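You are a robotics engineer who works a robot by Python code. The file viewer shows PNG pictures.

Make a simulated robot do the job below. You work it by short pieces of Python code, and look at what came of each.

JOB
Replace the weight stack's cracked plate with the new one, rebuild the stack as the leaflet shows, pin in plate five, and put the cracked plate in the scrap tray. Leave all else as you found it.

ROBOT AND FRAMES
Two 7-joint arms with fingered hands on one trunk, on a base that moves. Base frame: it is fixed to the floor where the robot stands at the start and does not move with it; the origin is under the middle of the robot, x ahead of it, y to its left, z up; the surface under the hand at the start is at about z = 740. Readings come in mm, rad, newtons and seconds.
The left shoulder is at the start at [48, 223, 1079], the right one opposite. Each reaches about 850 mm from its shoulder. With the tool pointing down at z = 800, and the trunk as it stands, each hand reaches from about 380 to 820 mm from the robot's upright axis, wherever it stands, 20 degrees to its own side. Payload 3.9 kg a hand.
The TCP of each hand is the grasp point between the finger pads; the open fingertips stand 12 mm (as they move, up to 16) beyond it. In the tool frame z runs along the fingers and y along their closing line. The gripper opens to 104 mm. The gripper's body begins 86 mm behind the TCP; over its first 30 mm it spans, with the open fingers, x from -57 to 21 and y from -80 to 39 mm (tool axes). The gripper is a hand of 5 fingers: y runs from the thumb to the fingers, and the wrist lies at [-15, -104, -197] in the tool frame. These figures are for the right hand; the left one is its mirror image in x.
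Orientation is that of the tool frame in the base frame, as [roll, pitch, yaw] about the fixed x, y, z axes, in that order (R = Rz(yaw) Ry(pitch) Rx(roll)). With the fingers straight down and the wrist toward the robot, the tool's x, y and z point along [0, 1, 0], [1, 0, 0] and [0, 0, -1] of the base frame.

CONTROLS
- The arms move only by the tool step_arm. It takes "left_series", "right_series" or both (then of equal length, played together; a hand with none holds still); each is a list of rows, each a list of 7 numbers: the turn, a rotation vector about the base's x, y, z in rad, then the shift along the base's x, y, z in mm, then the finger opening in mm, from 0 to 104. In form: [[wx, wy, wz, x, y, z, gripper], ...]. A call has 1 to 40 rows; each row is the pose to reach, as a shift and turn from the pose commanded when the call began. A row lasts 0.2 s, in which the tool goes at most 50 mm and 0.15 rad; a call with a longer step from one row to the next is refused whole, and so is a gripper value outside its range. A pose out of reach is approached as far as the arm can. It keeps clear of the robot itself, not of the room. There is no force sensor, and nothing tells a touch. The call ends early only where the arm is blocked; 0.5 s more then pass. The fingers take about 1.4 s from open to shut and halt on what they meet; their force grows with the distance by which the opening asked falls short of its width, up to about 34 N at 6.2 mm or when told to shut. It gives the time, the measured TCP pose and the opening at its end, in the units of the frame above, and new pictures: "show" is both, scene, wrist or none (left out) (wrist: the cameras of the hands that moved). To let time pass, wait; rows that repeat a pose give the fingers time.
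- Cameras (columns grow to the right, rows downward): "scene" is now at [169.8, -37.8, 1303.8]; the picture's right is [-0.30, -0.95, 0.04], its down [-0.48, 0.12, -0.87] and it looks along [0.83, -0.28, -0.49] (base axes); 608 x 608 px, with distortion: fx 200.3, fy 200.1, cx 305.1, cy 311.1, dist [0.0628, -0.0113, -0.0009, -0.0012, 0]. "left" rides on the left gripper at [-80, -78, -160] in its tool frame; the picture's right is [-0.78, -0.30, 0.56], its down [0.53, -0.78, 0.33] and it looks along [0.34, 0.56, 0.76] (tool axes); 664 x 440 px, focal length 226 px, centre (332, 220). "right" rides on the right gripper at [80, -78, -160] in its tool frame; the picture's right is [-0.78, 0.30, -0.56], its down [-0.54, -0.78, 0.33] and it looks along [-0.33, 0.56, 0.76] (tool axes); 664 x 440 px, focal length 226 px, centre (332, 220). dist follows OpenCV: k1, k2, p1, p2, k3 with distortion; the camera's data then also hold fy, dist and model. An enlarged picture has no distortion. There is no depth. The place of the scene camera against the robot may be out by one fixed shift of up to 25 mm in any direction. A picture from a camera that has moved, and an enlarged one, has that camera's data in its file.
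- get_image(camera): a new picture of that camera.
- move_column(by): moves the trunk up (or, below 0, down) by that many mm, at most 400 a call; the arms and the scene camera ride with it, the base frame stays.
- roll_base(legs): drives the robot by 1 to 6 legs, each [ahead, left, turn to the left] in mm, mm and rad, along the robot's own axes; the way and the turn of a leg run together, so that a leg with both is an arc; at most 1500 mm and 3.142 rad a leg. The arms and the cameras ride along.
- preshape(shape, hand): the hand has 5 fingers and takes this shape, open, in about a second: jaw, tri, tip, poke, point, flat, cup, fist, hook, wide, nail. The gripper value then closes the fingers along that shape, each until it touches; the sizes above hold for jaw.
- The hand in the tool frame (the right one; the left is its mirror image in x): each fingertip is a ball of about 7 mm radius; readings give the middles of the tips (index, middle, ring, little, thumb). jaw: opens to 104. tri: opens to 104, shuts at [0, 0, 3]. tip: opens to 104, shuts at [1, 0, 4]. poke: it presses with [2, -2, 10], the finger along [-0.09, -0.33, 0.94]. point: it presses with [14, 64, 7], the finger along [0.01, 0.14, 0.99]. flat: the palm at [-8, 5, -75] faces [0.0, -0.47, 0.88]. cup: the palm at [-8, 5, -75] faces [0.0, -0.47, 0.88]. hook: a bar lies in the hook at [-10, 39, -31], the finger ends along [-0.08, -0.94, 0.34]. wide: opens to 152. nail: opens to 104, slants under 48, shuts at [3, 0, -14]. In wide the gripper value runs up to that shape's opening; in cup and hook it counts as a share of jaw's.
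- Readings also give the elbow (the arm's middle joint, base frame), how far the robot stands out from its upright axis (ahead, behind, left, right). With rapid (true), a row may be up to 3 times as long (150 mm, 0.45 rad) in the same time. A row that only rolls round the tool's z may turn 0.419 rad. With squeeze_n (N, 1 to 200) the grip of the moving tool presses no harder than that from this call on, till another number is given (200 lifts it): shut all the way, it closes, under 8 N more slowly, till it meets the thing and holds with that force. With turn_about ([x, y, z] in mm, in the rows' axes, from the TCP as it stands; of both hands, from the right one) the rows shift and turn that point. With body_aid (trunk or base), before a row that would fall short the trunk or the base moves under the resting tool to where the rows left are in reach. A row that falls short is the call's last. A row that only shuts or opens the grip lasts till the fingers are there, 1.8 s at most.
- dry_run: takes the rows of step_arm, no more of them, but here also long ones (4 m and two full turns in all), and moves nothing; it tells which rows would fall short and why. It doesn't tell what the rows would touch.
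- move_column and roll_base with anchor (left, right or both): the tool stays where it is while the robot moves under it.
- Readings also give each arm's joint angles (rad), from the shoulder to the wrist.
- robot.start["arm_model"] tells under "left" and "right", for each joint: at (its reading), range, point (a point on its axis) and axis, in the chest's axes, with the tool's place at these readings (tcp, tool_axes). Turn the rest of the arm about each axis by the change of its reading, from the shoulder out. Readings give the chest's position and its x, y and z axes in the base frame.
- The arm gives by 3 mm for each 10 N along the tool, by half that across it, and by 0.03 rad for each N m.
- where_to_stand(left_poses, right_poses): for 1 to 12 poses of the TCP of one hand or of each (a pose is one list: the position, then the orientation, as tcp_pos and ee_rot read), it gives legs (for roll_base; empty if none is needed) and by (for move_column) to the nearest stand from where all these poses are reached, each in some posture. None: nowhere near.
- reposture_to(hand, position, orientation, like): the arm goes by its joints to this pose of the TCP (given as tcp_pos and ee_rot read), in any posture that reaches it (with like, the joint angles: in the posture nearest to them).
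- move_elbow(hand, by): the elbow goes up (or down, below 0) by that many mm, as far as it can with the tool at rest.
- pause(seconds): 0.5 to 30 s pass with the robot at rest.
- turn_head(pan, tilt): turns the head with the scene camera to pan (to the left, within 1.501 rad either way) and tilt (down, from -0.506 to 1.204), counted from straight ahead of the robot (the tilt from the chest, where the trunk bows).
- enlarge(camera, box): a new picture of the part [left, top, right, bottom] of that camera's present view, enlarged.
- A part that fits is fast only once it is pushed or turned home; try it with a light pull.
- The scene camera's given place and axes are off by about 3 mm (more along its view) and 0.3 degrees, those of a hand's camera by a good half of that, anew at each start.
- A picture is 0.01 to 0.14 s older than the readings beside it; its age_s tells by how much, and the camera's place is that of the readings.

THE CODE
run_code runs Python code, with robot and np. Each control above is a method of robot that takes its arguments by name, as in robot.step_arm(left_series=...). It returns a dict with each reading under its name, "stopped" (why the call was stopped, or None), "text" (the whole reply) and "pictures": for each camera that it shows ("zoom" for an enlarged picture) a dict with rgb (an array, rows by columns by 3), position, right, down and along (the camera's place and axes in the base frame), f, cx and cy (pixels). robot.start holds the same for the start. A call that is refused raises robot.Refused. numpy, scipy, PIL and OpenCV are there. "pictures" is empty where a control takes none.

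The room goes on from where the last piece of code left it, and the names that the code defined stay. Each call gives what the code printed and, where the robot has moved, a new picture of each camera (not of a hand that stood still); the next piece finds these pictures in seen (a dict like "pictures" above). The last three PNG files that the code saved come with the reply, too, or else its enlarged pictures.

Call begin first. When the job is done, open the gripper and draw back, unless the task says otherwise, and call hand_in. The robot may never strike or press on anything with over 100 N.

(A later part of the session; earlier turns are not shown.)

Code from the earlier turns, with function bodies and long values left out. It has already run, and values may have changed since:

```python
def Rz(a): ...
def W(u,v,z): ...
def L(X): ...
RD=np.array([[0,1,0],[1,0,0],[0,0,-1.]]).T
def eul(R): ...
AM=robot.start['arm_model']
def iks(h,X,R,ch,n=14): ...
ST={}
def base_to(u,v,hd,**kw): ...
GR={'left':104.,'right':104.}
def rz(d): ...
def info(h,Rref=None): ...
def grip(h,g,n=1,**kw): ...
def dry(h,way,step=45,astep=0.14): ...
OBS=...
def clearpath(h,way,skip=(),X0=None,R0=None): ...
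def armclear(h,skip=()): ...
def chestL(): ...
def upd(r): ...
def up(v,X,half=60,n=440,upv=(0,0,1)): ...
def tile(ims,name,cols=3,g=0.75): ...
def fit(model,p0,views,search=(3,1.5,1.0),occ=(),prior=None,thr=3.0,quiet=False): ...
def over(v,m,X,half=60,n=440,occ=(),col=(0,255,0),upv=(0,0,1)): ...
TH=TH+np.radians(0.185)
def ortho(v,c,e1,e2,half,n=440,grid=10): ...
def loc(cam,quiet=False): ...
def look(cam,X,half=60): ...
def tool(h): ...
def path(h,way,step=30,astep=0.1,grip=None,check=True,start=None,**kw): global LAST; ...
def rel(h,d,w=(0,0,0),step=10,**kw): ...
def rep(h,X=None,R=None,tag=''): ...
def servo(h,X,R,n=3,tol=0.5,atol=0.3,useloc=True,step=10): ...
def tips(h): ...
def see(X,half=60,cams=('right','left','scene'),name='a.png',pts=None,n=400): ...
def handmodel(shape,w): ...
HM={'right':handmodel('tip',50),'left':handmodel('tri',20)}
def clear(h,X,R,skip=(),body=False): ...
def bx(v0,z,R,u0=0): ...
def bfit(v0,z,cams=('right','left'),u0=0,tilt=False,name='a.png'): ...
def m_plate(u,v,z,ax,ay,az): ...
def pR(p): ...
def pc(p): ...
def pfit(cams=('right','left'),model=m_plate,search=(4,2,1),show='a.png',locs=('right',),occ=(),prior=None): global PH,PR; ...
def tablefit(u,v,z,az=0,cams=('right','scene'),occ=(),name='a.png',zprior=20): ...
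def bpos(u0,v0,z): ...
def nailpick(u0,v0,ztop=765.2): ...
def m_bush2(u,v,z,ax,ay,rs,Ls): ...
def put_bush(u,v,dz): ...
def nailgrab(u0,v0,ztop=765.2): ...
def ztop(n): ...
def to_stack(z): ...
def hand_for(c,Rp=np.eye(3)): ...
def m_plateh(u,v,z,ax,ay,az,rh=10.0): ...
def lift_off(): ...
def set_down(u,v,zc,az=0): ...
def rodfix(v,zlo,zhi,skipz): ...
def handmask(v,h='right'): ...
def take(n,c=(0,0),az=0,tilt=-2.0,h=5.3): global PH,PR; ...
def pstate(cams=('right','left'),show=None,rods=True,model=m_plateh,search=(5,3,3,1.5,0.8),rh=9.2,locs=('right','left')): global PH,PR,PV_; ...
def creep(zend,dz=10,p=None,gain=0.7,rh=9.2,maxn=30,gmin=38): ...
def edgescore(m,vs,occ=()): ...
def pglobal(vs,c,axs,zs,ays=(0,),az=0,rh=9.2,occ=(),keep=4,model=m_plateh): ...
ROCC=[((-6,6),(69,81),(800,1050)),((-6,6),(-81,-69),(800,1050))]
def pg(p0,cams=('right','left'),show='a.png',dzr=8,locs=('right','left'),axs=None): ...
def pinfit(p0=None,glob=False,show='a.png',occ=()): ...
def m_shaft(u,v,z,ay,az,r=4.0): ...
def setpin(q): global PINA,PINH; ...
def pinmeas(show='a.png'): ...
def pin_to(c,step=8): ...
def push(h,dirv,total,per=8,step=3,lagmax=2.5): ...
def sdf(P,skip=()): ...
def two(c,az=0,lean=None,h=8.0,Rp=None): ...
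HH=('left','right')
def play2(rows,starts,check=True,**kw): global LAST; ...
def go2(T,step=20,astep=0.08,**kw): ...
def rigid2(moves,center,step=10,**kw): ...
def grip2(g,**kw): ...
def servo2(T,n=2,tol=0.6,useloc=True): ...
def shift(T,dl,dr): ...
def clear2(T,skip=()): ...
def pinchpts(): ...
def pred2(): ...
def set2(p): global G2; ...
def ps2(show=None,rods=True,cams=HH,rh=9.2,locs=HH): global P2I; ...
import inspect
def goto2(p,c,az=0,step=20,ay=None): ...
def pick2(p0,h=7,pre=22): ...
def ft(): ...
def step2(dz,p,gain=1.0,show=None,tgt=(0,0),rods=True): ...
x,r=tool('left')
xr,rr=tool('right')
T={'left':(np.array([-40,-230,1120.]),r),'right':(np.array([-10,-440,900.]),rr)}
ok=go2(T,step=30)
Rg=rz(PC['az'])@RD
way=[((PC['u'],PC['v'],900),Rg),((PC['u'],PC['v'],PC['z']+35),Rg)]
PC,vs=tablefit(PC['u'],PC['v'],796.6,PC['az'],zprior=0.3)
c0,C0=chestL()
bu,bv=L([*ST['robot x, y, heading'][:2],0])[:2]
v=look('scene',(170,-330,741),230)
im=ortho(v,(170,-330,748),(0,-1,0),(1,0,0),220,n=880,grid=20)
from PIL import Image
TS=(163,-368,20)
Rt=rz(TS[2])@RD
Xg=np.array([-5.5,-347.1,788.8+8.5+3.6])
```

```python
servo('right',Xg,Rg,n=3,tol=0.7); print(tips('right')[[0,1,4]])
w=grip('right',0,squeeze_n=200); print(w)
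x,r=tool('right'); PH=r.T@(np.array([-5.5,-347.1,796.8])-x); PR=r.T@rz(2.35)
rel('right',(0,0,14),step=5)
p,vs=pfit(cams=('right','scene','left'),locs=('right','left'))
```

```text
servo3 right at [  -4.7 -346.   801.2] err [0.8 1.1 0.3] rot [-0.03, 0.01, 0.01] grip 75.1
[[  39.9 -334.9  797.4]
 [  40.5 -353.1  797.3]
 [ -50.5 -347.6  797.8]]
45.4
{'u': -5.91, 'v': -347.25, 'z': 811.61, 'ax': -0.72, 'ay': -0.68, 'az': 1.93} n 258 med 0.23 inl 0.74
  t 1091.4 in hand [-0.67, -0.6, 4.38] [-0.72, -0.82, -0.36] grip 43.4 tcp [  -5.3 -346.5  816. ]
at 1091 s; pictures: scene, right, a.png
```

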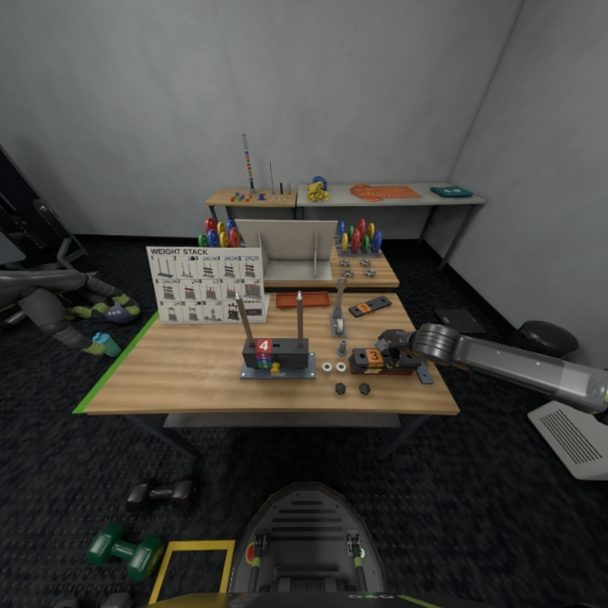

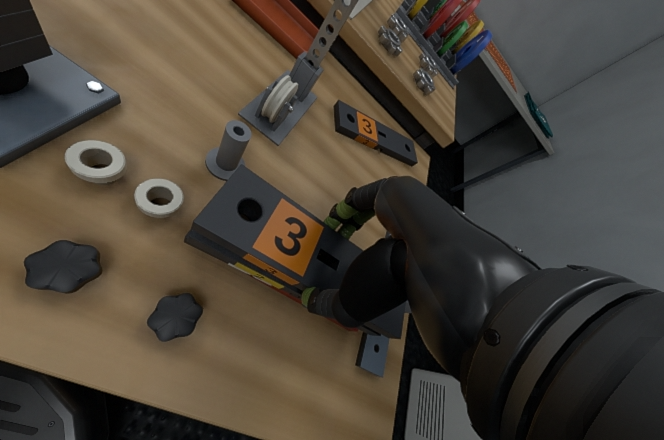

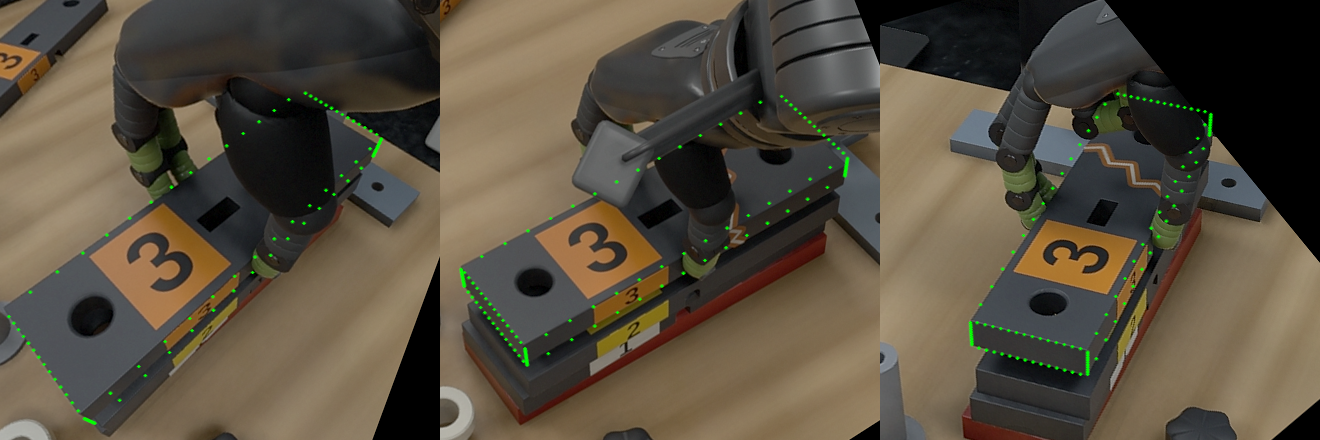

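```python
Rp=rz(TS[2])
path('right',[hand_for((-5,-349,820),rz(2)),hand_for((100,-362,820),rz(10)),hand_for((TS[0],TS[1],800),Rp),hand_for((TS[0],TS[1],762),Rp)],step=18)
p,vs=pfit(cams=('right','scene'),locs=('right',))
if ST['right_grip_width']>35:
    path('right',[hand_for((TS[0],TS[1],750.5),Rp)],step=4); rep('right')
    rel('right',(0,0,-3),step=1.5); rep('right')
    p,vs=pfit(cams=('right','scene'),locs=('right',))
    if p['z']<751:
        grip('right',76); rep('right'); rel('right',(0,0,70),step=12)
        PCR,vs=tablefit(TS[0],TS[1],748.5,TS[2],name='b.png',zprior=0.1)
```

```text
{'u': 163.75, 'v': -368.95, 'z': 758.45, 'ax': 2.49, 'ay': 0.01, 'az': 20.69} n 205 med 0.20 inl 0.79
  t 1095.2 in hand [-0.86, -0.03, 6.27] [1.72, -0.35, 0.64] grip 43.2 tcp [ 163.5 -368.2  764.7]
 right at [ 162.6 -366.3  758.2]  rot [-1.91, 0.28, 19.55] grip 43.2
 right at [ 161.1 -366.8  755.6]  rot [-1.9, 0.27, 19.51] grip 43.2
{'u': 161.47, 'v': -367.03, 'z': 749.4, 'ax': 0.29, 'ay': 0.35, 'az': 19.93} n 206 med 0.26 inl 0.82
  t 1097.1 in hand [-0.61, 0.12, 6.79] [2.07, -0.24, 0.39] grip 43.2 tcp [ 161.1 -366.3  756.2]
 right at [ 161.1 -366.9  755.6]  rot [-1.98, 0.17, 19.51] grip 74.9
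{'u': 162.0, 'v': -367.24, 'z': 748.85, 'ax': 0.0, 'ay': 0.0, 'az': 19.92} n 197 med 0.20 inl 0.79
at 1101 s; pictures: scene, right, a.png, b.png
```

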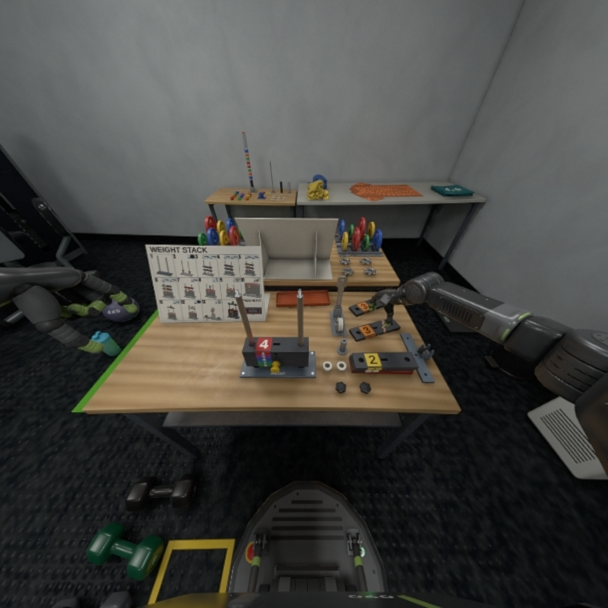

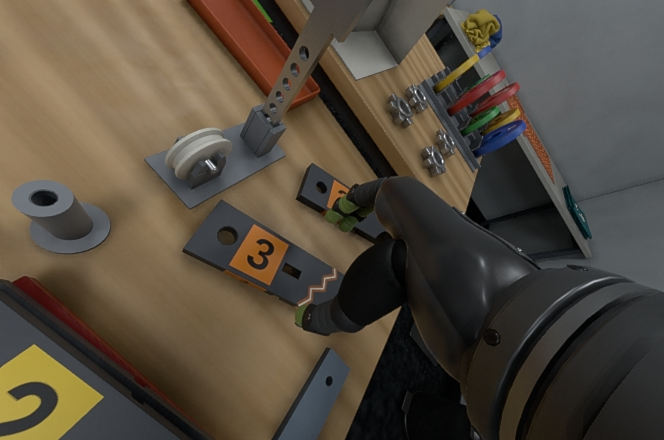

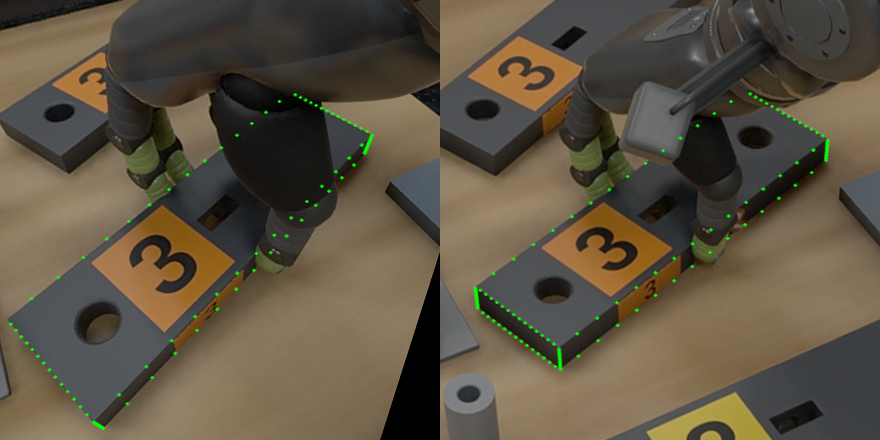

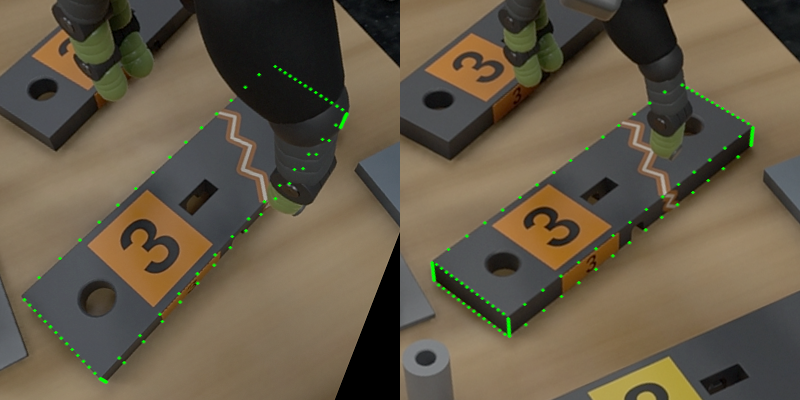

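```python
OBS['pile']=((-38,32),(-448,-242),(740,789)); OBS['cr']=((100,225),(-472,-262),(740,757))
x,r=tool('left'); path('left',[((-230,340,1150),r)],step=35); print(info('left'))
path('right',[((120,-380,1000),rz(20)@RD)],step=30)
base_to(-405,-200,TH)
print(tool('left')[0],tool('right')[0],armclear('left'),armclear('right'),ST['chest position'],ST['trunk travel left (down, up)'])
```

```text
left pos [-232.6  341.4 1150.7] rot [-21.8  -0.6   2.7] grip 72.1 elbow [-610.  418. 1189.] q [1.51, 2.06, -0.92, 2.03, 2.13, -1.33, 0.26] t 1102.7
None
base None [-408.1 -208.2    0. ] -0.385
[-146.3  235.  1151.1] [ 205.7 -487.9  998.6] (374, 'rodL') (334, 'forkP') [68.7, -226.1, 1164.3] [-280.0, 111.0]
at 1106 s; pictures: scene, right, left
```

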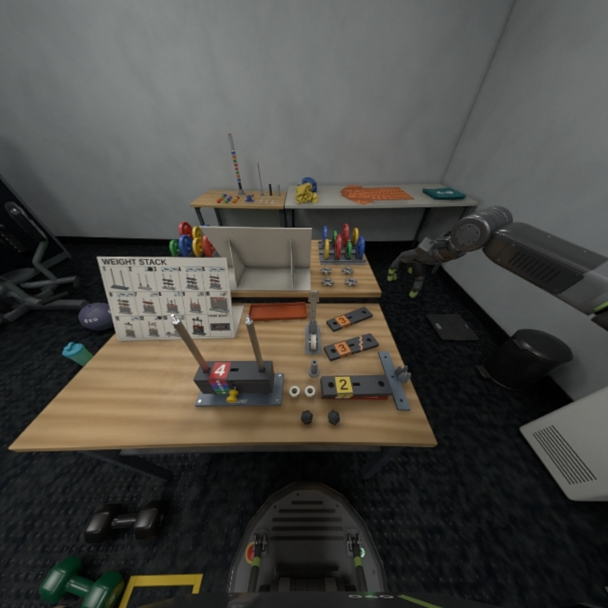

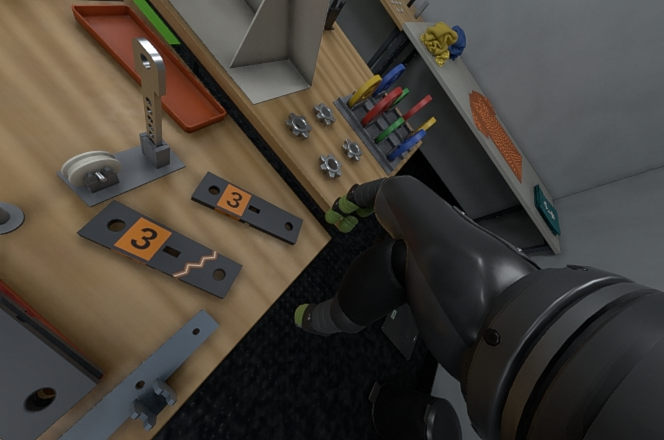

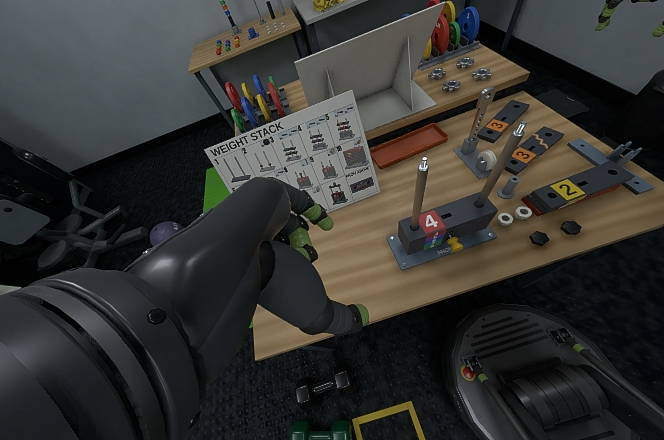

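```python
r=upd(robot.move_column(by=-110)); print(r['stopped'],chestL(),ST['trunk travel left (down, up)'])
print(tool('left')[0],tool('right')[0],armclear('left'),armclear('right'))
Rn=rz(27)@RD
dry('right',[((311,-382,860),Rn),((311,-382,752.6),Rn)])
dry('right',[((311,-382,830),Rn),((150,-370,830),rz(10)@RD),((-6,-347,830),rz(2)@RD),((-6,-347,800),rz(2)@RD)])
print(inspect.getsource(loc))
loc('right')
PN,vs=tablefit(311,-382,748.5,27,zprior=0.1)
```

```text
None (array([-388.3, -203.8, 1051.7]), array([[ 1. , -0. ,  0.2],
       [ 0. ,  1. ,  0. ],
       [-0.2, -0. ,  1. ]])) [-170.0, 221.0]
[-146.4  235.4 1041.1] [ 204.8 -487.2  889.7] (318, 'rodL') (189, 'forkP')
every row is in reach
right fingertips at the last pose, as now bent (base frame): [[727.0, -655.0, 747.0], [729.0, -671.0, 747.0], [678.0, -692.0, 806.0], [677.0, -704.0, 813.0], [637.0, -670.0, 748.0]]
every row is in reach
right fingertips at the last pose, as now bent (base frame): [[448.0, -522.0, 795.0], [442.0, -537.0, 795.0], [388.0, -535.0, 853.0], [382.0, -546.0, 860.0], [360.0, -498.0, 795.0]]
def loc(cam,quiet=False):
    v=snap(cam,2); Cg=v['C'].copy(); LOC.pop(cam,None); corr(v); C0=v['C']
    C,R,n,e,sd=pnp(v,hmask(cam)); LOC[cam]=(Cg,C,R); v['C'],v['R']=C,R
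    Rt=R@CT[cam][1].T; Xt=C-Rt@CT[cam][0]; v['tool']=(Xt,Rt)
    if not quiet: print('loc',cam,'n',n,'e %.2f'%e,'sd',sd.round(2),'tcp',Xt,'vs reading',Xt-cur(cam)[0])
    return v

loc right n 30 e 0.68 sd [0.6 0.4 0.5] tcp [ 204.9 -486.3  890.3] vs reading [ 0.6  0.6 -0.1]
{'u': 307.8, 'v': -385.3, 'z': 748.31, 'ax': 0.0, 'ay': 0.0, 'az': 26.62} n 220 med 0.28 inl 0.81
at 1108 s; pictures: scene, right, left, a.png
```

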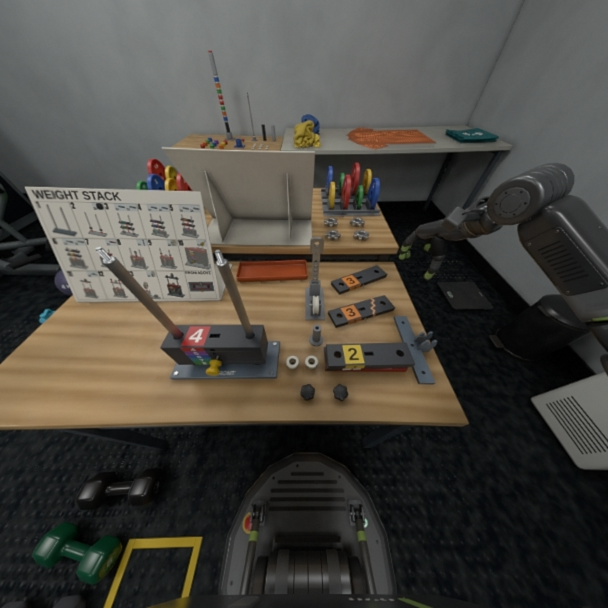

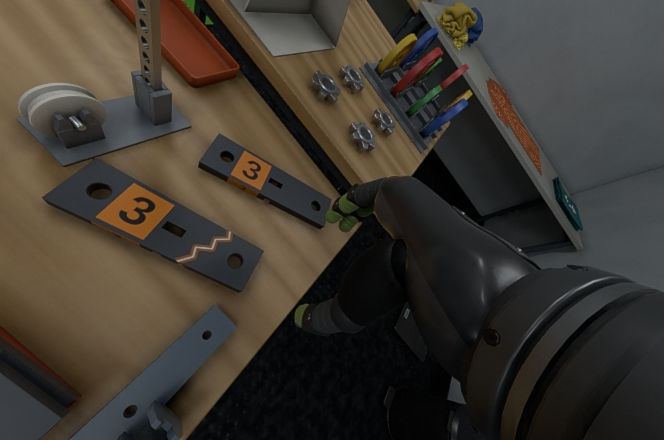

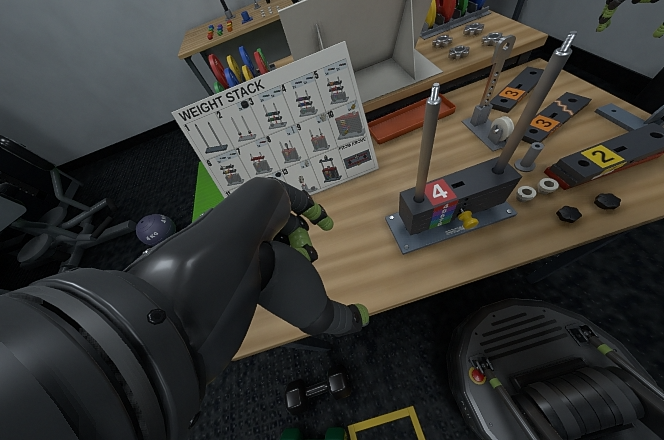

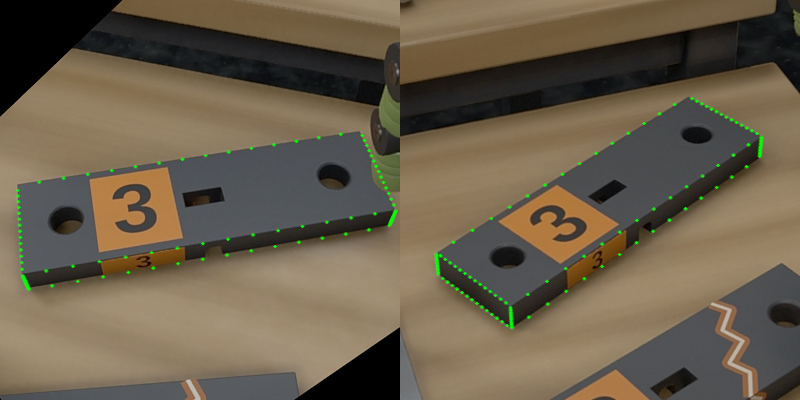

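```python
Rn=rz(PN['az'])@RD; Xn=np.array([PN['u'],PN['v'],753.0])
way=[(Xn+[0,0,110],Rn),(Xn+[0,0,30],Rn)]
print(clearpath('right',way)); path('right',way,step=25); print(armclear('right'))
loc('right'); PN,vs=tablefit(PN['u'],PN['v'],748.5,PN['az'],zprior=0.1)
Rn=rz(PN['az'])@RD; Xn=np.array([PN['u'],PN['v'],753.0])
servo('right',Xn+[0,0,25],Rn,n=1,tol=0.8)
path('right',[(Xn+[0,0,4],Rn)],step=8); servo('right',Xn+[0,0,2],Rn,n=2,tol=0.7); print(tips('right')[[0,1,4]])
see(Xn,75,cams=('right','scene'),name='b.png')
```

```text
(14, 'new3', (0, -45, 4))
(96, 'forkP')
loc right n 11 e 0.41 sd [0.6 0.4 0.4] tcp [ 309.3 -384.9  782.2] vs reading [ 0.6 -1.3  0. ]
{'u': 308.06, 'v': -385.49, 'z': 747.92, 'ax': 0.0, 'ay': -0.0, 'az': 26.49} n 203 med 0.13 inl 0.95
servo1 right at [ 308.2 -385.4  778.4] err [0.2 0.1 0.4] rot [-0.15, 0.2, 0.05] grip 74.9
servo2 right at [ 308.1 -384.5  755.5] err [0.1 1.  0.5] rot [0.09, -0.21, 0.08] grip 74.9
[[ 344.9 -357.2  752.1]
 [ 351.7 -371.4  752. ]
 [ 267.1 -405.3  752. ]]
at 1113 s; pictures: scene, right, a.png, b.png
```

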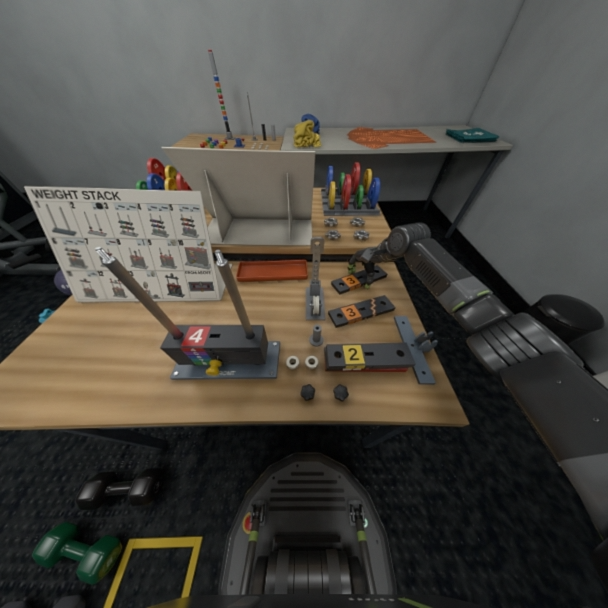

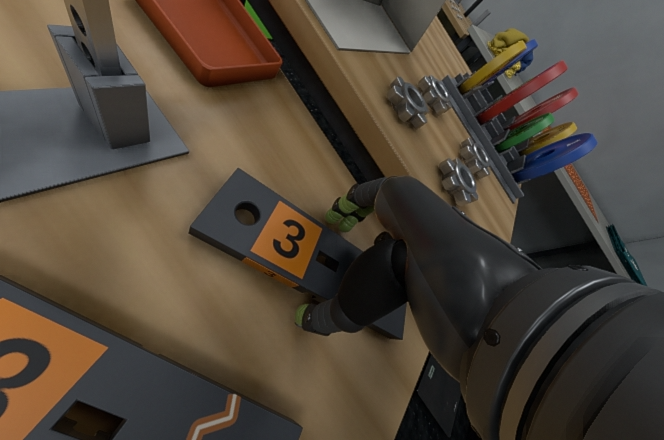

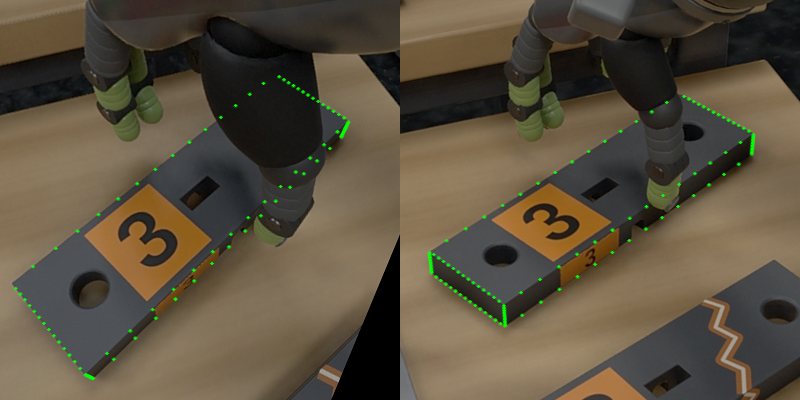

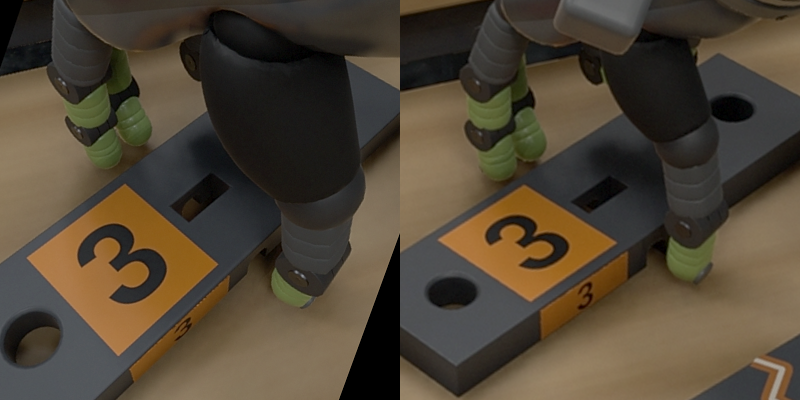

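```python
rel('right',(0.3,-0.7,-3.5),step=2); loc('right'); print(tips('right')[[0,1,4]])
w=grip('right',0,squeeze_n=200); print(w)
x,r=tool('right'); PH=r.T@(np.array([PN['u'],PN['v'],748.0])-x); PR=r.T@rz(PN['az'])
rel('right',(0,0,14),step=5)
p,vs=pfit(cams=('right','scene'),locs=('right',))
```

```text
loc right n 3 e 9.00 sd [1. 1. 1.] tcp [ 309.4 -386.3  751.9] vs reading [ 0.1 -0.8  0.3]
[[ 346.2 -359.   748.5]
 [ 353.  -373.2  748.3]
 [ 268.4 -407.1  748.3]]
44.8
{'u': 307.64, 'v': -385.26, 'z': 759.76, 'ax': -0.33, 'ay': 0.07, 'az': 26.08} n 208 med 0.13 inl 0.91
  t 1117.3 in hand [0.91, -0.73, 4.54] [-0.45, 0.03, -0.48] grip 43.1 tcp [ 308.7 -385.8  764.3]
at 1117 s; pictures: scene, right, a.png
```

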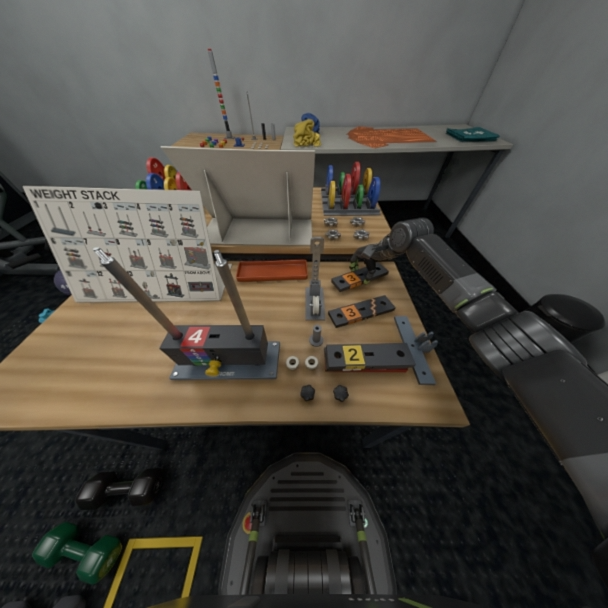

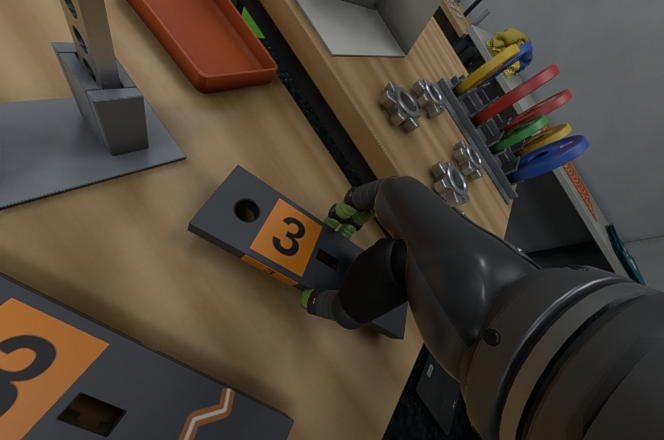

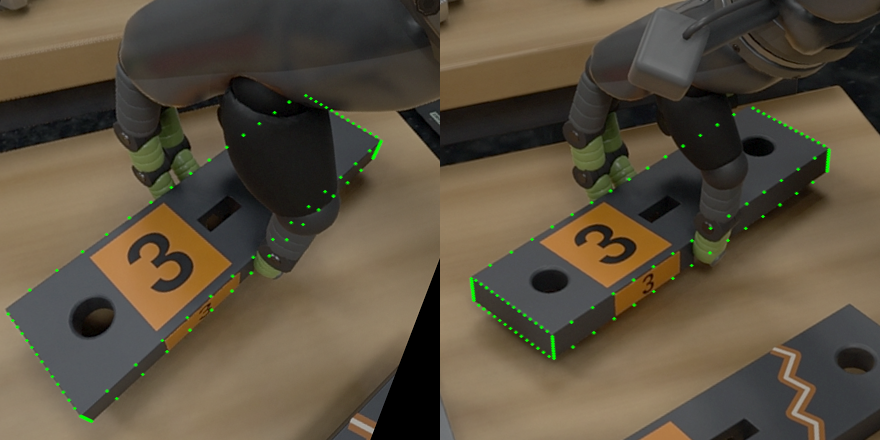

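```python
Rp=rz(2.2)
path('right',[hand_for((300,-383,790),rz(24)),hand_for((170,-365,812),rz(12)),hand_for((80,-358,822),rz(4)),hand_for((-6,-348,822),Rp)],step=20)
p,vs=pfit(cams=('right','scene'),locs=('right',))
if ST['right_grip_width']>35 and abs(p['ax'])<6 and abs(p['ay'])<8:
    path('right',[hand_for((-6,-347.5,803),Rp)],step=6)
    p,vs=pfit(cams=('right','scene'),locs=('right',),show='b.png')
```

```text
{'u': -6.36, 'v': -347.86, 'z': 823.37, 'ax': -1.48, 'ay': -2.21, 'az': 1.82} n 178 med 0.19 inl 0.81
  t 1121.6 in hand [1.14, -0.45, 7.05] [-1.81, -2.05, -0.79] grip 42.8 tcp [  -5.9 -349.   830.4]
{'u': -6.71, 'v': -347.89, 'z': 801.9, 'ax': 0.98, 'ay': 2.76, 'az': 2.07} n 185 med 0.17 inl 0.81
  t 1122.9 in hand [1.07, -0.4, 6.45] [-0.82, 0.87, -0.62] grip 42.8 tcp [  -6.  -349.1  808.3]
at 1123 s; pictures: scene, right, a.png, b.png
```

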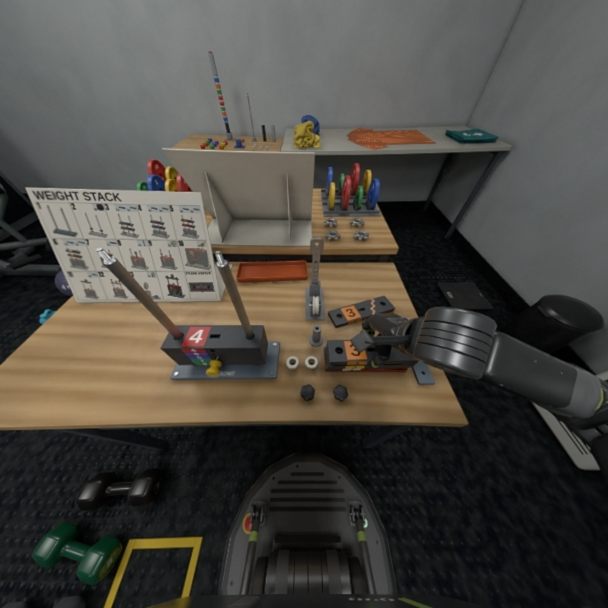

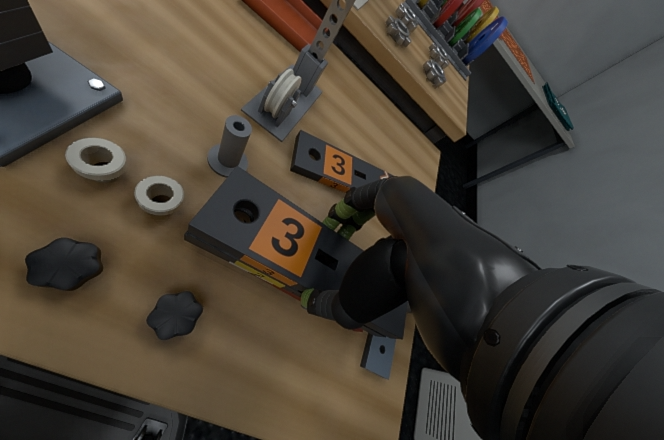

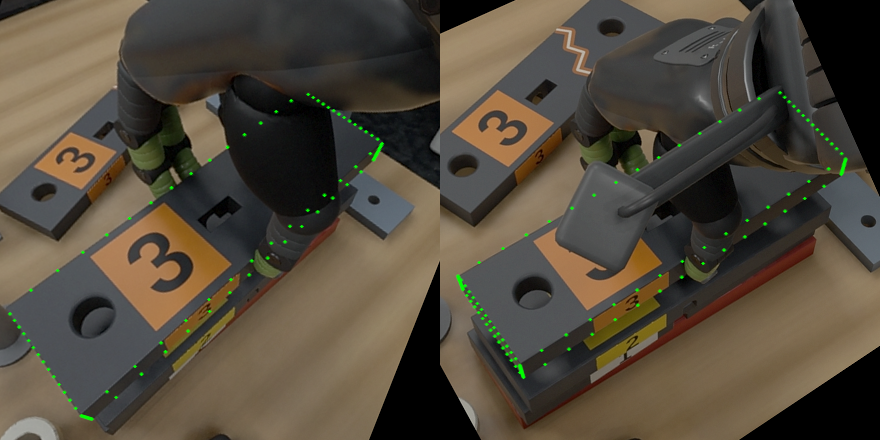

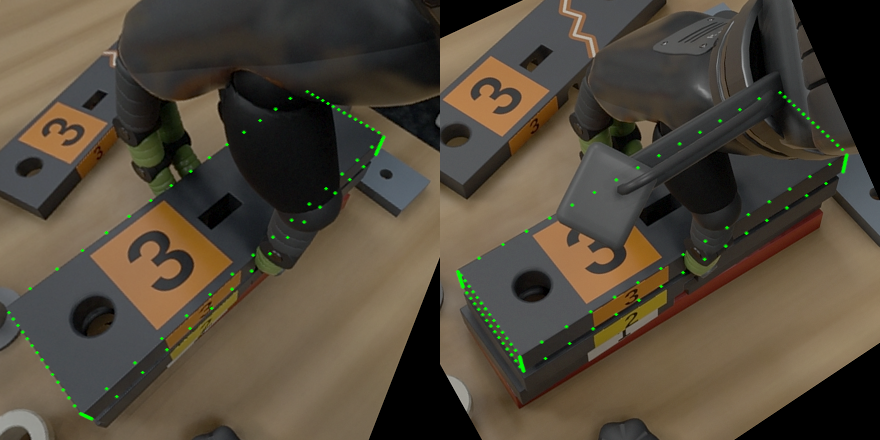

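```python
path('right',[hand_for((-6,-347.5,795.8),Rp)],step=2.5)
p,vs=pfit(cams=('right','scene'),locs=('right',))
if p['z']<798.2:
    grip('right',76); rel('right',(0,0,50),step=12)
    loc('right',True); PN,vs=tablefit(-6,-347.5,796.8,2.2,name='b.png',zprior=0.3)
    OBS.pop('new3'); OBS['pile']=((-38,32),(-448,-242),(740,805))
    path('right',[((30,-420,900),RD)],step=25)
    r=upd(robot.move_column(by=90)); print(r['stopped'],chestL()[0])
    base_to(-493,-98,TH)
    print(tool('left')[0],tool('right')[0],armclear('left'),armclear('right'))
```

```text
{'u': -5.76, 'v': -347.84, 'z': 794.61, 'ax': -1.14, 'ay': -1.59, 'az': 2.04} n 167 med 0.17 inl 0.77
  t 1123.7 in hand [1.37, -0.03, 7.53] [-2.12, -1.14, -1.02] grip 42.8 tcp [  -5.7 -349.3  802.1]
{'u': -5.52, 'v': -347.24, 'z': 795.97, 'ax': 0.0, 'ay': -0.0, 'az': 2.57} n 189 med 0.14 inl 0.80
None [-419.2 -204.1 1142.1]
base None [-496.1  -92.     0. ] -0.386
[-233.4  348.5 1130.4] [ -56.5 -307.   990.6] (484, 'rodL') (253, 'rodR')
at 1132 s; pictures: scene, right, left, a.png, b.png
```

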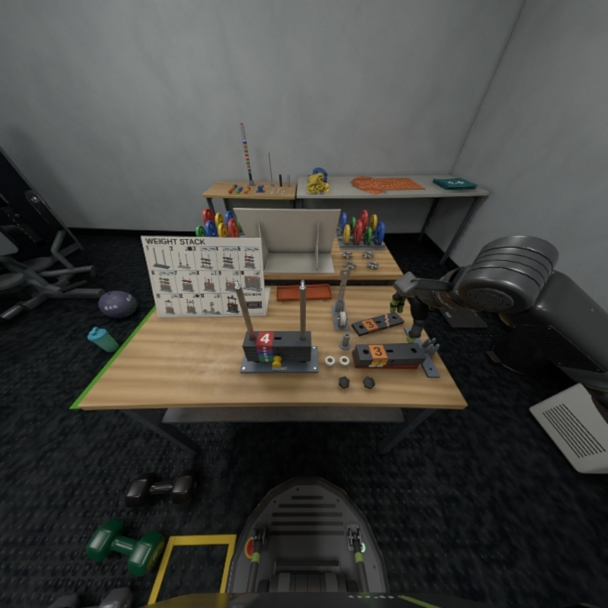

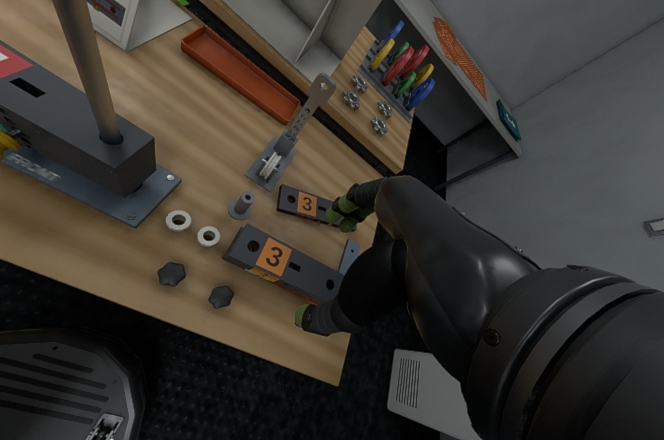

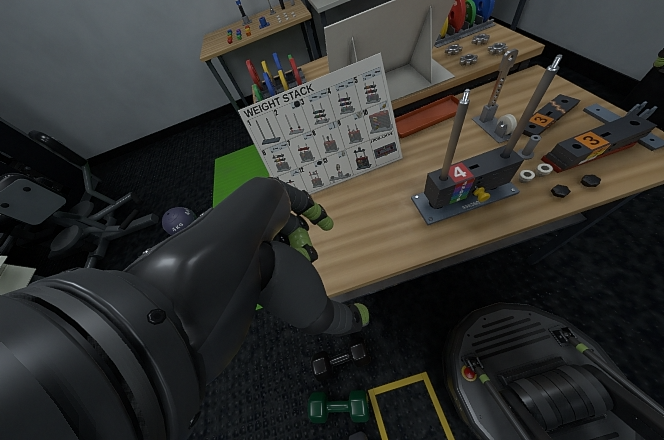

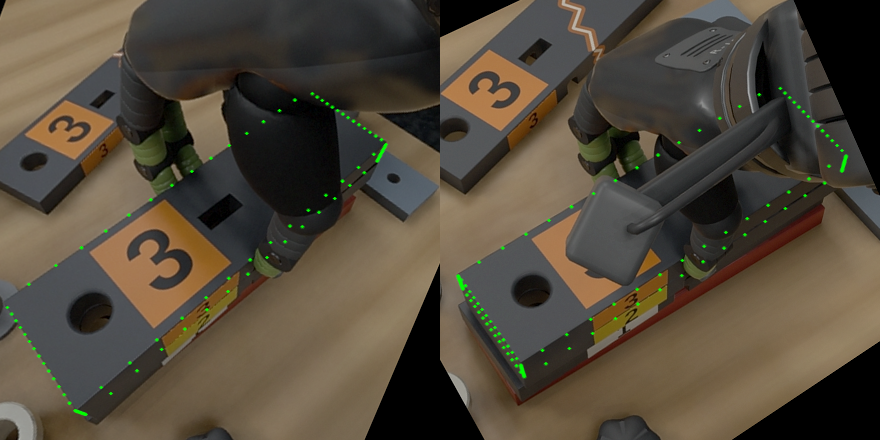

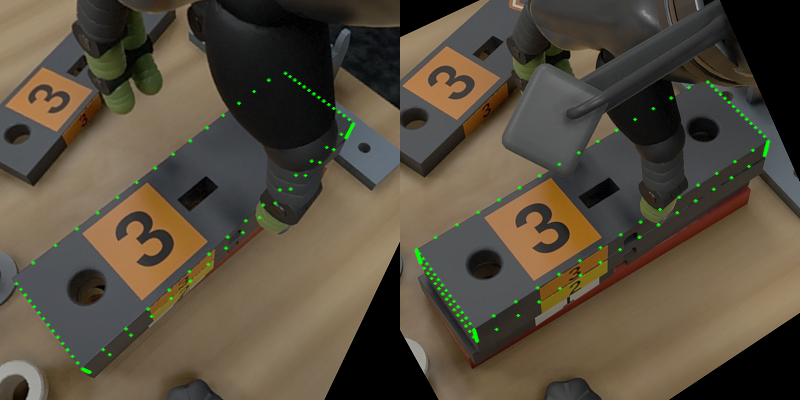

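```python
upd(robot.preshape(shape='tip',hand='right')); GR['right']=104; print(grip2(76))
for h in HH: HM[h]=handmodel('tip',76)
T=shift(two((0,0,1000),0),np.array([-30,60,0]),np.array([-30,-60,0])); print(clear2(T)); ok=go2(T,step=30); print(ok)
T=shift(two((0,0,849.1),0),np.array([0,25,40]),np.array([0,-25,40])); print(clear2(T)); ok=ok and go2(T,step=25); print(ok)
for h in HH: loc(h)
vs=[look(k,(0,0,849),125) for k in HH]
p4=fit(m_plateh,dict(u=0,v=0,z=849.1,ax=0,ay=0,az=0),vs,search=(3,2,1.2,0.8),occ=ROCC,quiet=True); print(p4)
tile([over(v,m_plateh(**p4),(0,0,849),125,440,ROCC) for v in vs],'a.png',2)
ims=[]
for k,X in(('left',(-29,100,815)),('right',(-29,-100,815)),('left',(0,0,857)),('right',(0,0,857))):
    hf=52 if X[2]<850 else 20
    v=look(k,X,hf); ims.append(up(v,X,hf,450))
tile(ims,'b.png',2)
```

```text
(None, 75.6, 73.5)
{'left': (60, 'rodL', (0, 45, 4)), 'right': (60, 'rodR', (0, 45, 4))}
True
{'left': (31, 'stack', (0, -45, 4)), 'right': (31, 'stack', (0, -45, 4))}
True
loc left n 99 e 0.62 sd [0.2 0.2 0.2] tcp [ -1.9 117.3 893.6] vs reading [-1.3  1.5 -1.1]
loc right n 82 e 0.40 sd [0.1 0.1 0.2] tcp [  -0.6 -116.4  893.3] vs reading [ 0.3 -0.1 -0.5]
{'u': 0.1296736475559991, 'v': -0.14727153566876855, 'z': 849.252836680365, 'ax': 0.17233163419589384, 'ay': -0.07029409935605081, 'az': 0.24554902641716578}
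at 1140 s; pictures: scene, right, left, a.png, b.png
```

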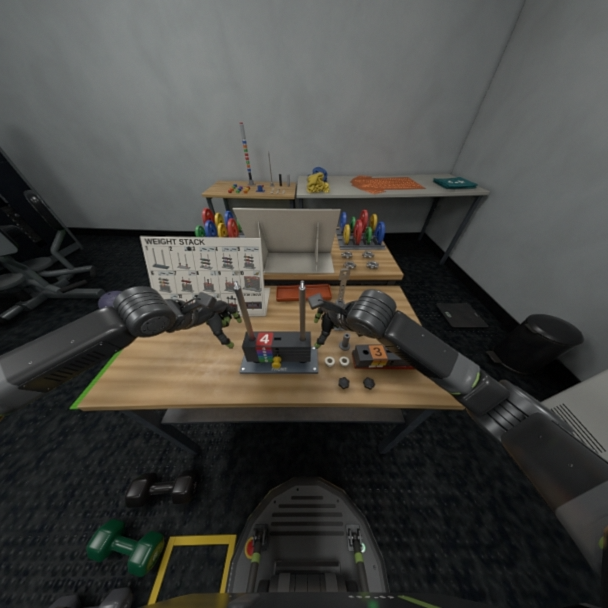

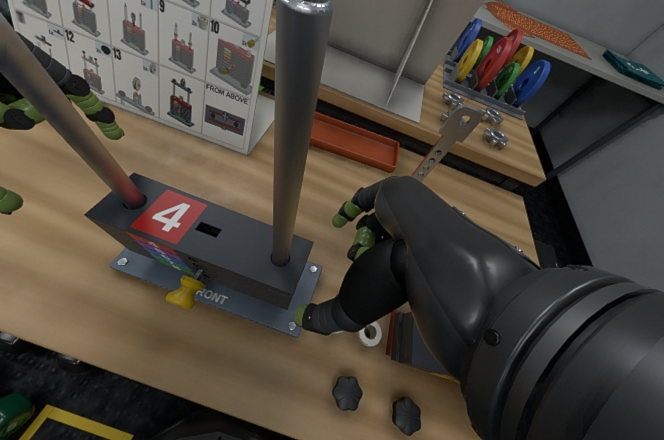

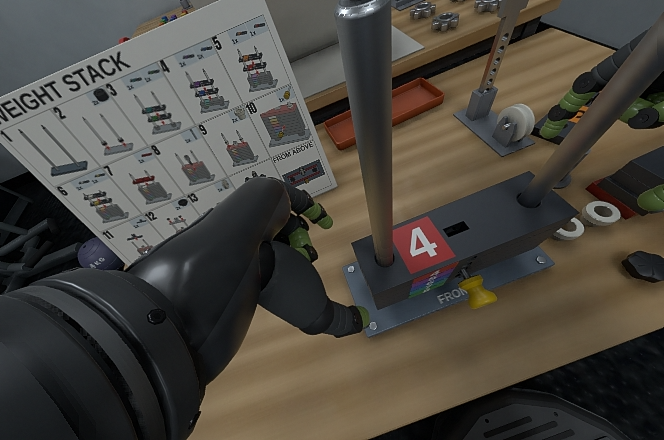

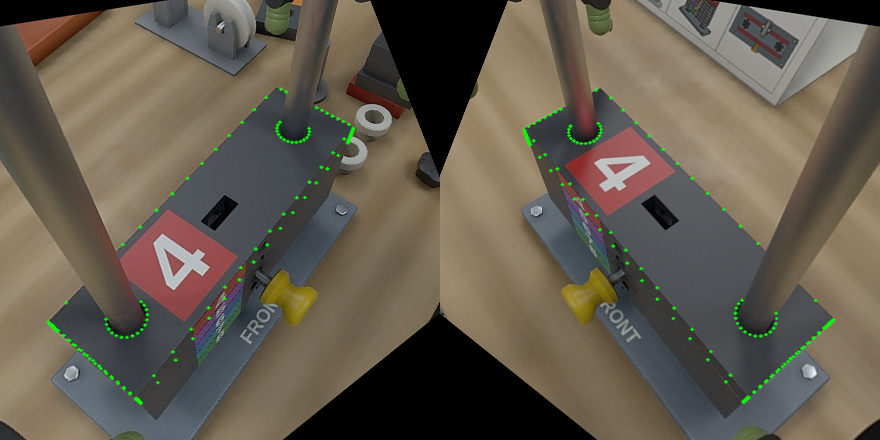

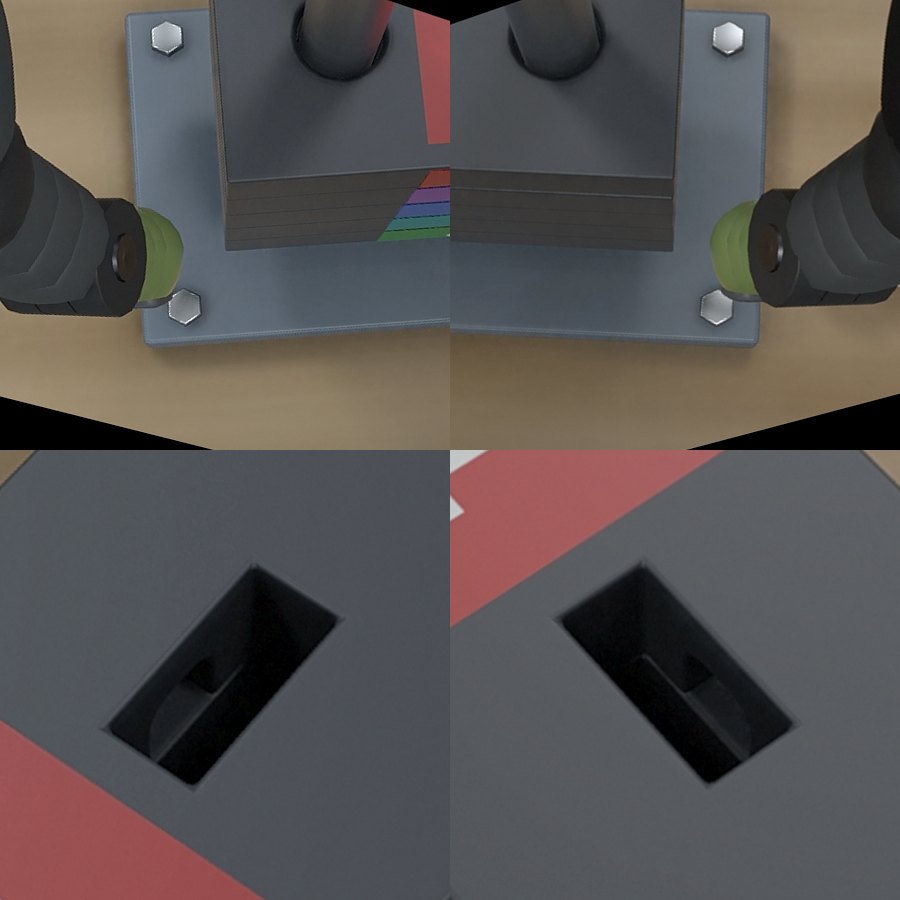

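```python
for h in HH: info(h)
print(AM['right']['range'])
T=shift(two((0,0,1120),0),np.array([0,25,0]),np.array([0,-25,0])); print(clear2(T)); ok=go2(T,step=35); print(ok)
for h in HH: info(h)
```

```text
left pos [ -0.7 115.8 894.7] rot [-21.8   0.2  -0.2] grip 75.6 elbow [-327.  406. 1037.] q [0.92, 1.07, -0.93, 2.01, 1.0, -1.02, 1.0] t 1140.3
right pos [  -1.  -116.2  893.8] rot [22.1 -0.2 -0.3] grip 73.5 elbow [-238. -448.  946.] q [0.88, 0.46, -0.88, 1.98, 0.56, -1.44, 1.2] t 1140.3
[[-1.15192, 2.96706], [-0.40143, 2.56563], [-2.56563, 2.56563], [0.03491, 2.51327], [-2.86234, 2.86234], [-2.00713, 2.00713], [-3.00197, 3.00197]]
{'left': (42, 'stack', (0, 45, 4)), 'right': (41, 'stack', (0, -45, 4))}
True
left pos [  -0.9  115.3 1123.5] rot [-21.8   0.3  -0.2] grip 76.0 elbow [-259.  383. 1116.] q [1.46, 0.94, -0.78, 1.9, 1.37, -1.55, 0.98] t 1142.2
right pos [  -0.4 -114.  1121.5] rot [22.1  0.4  0.1] grip 73.5 elbow [-156. -424. 1099.] q [1.46, 0.37, -0.79, 1.87, 1.01, -1.79, 1.28] t 1142.2
at 1142 s; pictures: scene, right, left
```

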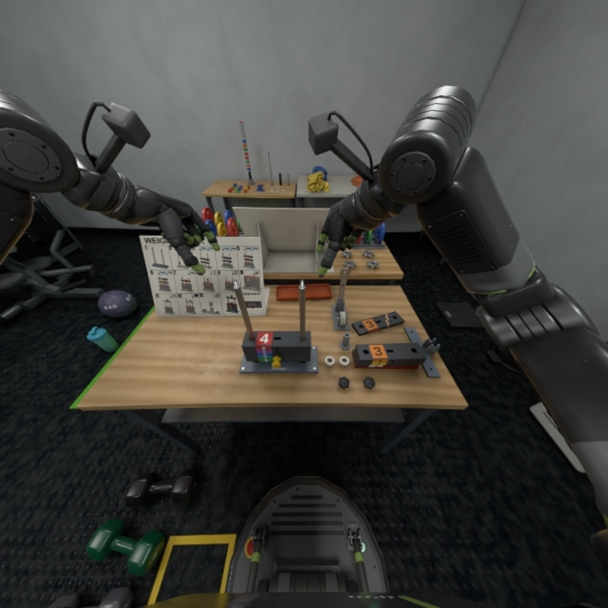

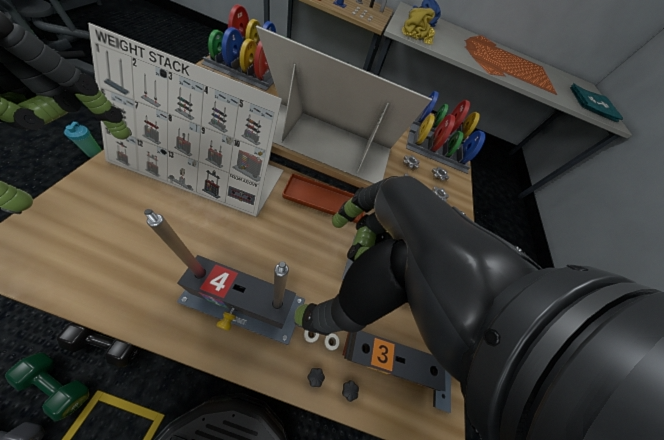

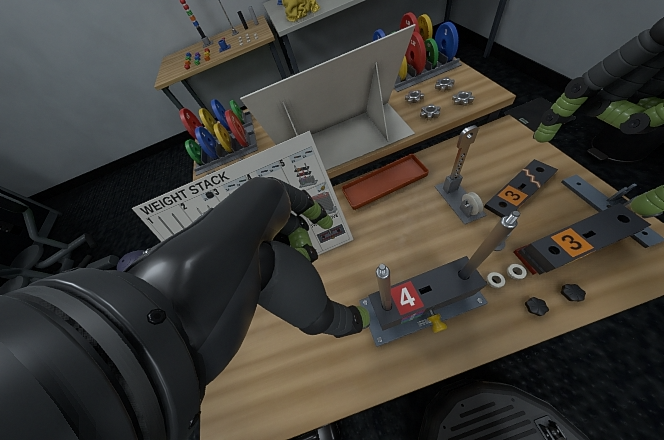

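```python
for h,b in(('right',130),('left',110)):
    r=upd(robot.move_elbow(hand=h,by=b)); print(r['stopped']); info(h)
def to_pile(z,az=2.4,c=(-5.5,-347.3)):
    for zz in (1115,960,z+45):
        T=two((c[0],c[1],zz),az); cl=clear2(T); ok=go2(T,step=30); ac=[armclear(h) for h in HH]; print(zz,cl,ok,ac)
        if not ok or min(a[0] for a in ac)<45: return None
    for h in HH: loc(h,True)
    vs=[look(k,(c[0],c[1],z),125) for k in HH]
    P=fit(m_plateh,dict(u=c[0],v=c[1],z=z,ax=0,ay=0,az=az),vs,search=(3,2,1.2,0.8),quiet=True); print({k:round(v,2) for k,v in P.items()})
    tile([over(v,m_plateh(**P),pc(P),125,440) for v in vs],'a.png',2); return P
PN=to_pile(796.8)
for h in HH: info(h)
```

```text
None
right pos [   1.6 -112.5 1122. ] rot [22.2  0.4  0.1] grip 73.5 elbow [-194. -484. 1237.] q [1.94, 0.6, -1.45, 1.87, 1.35, -1.29, 1.48] t 1143.8
None
left pos [   0.   114.7 1123.3] rot [-22.3   0.   -0.2] grip 76.0 elbow [-312.  407. 1223.] q [2.11, 1.08, -1.66, 1.91, 1.61, -1.11, 1.01] t 1145.7
1115 {'left': (53, 'rodR', (0, 45, 4)), 'right': (69, 'rodR', (0, 45, 4))} True [(205, 'rodR'), (432, 'pile')]
960 {'left': (84, 'rodR', (-38, -15, -105)), 'right': (147, 'pile', (0, -45, 4))} True [(95, 'rodR'), (295, 'pile')]
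841.8 {'left': (30, 'pile', (0, 45, 4)), 'right': (30, 'pile', (0, -45, 4))} True [(60, 'rodR'), (186, 'pile')]
{'u': -6.34, 'v': -346.23, 'z': 796.99, 'ax': -0.19, 'ay': 0.11, 'az': 2.64}
left pos [  -8.4 -257.9  846.4] rot [-22.1  -0.4   2.2] grip 76.0 elbow [-139.  107. 1148.] q [1.62, -0.02, -1.98, 1.55, 0.75, -0.98, 2.14] t 1153.5
right pos [  -1.7 -437.8  845.7] rot [21.7  0.1  2.4] grip 73.5 elbow [-374. -630. 1120.] q [1.27, 1.33, -1.55, 1.75, 1.5, -0.53, 0.47] t 1153.5
at 1153 s; pictures: scene, right, left, a.png
```

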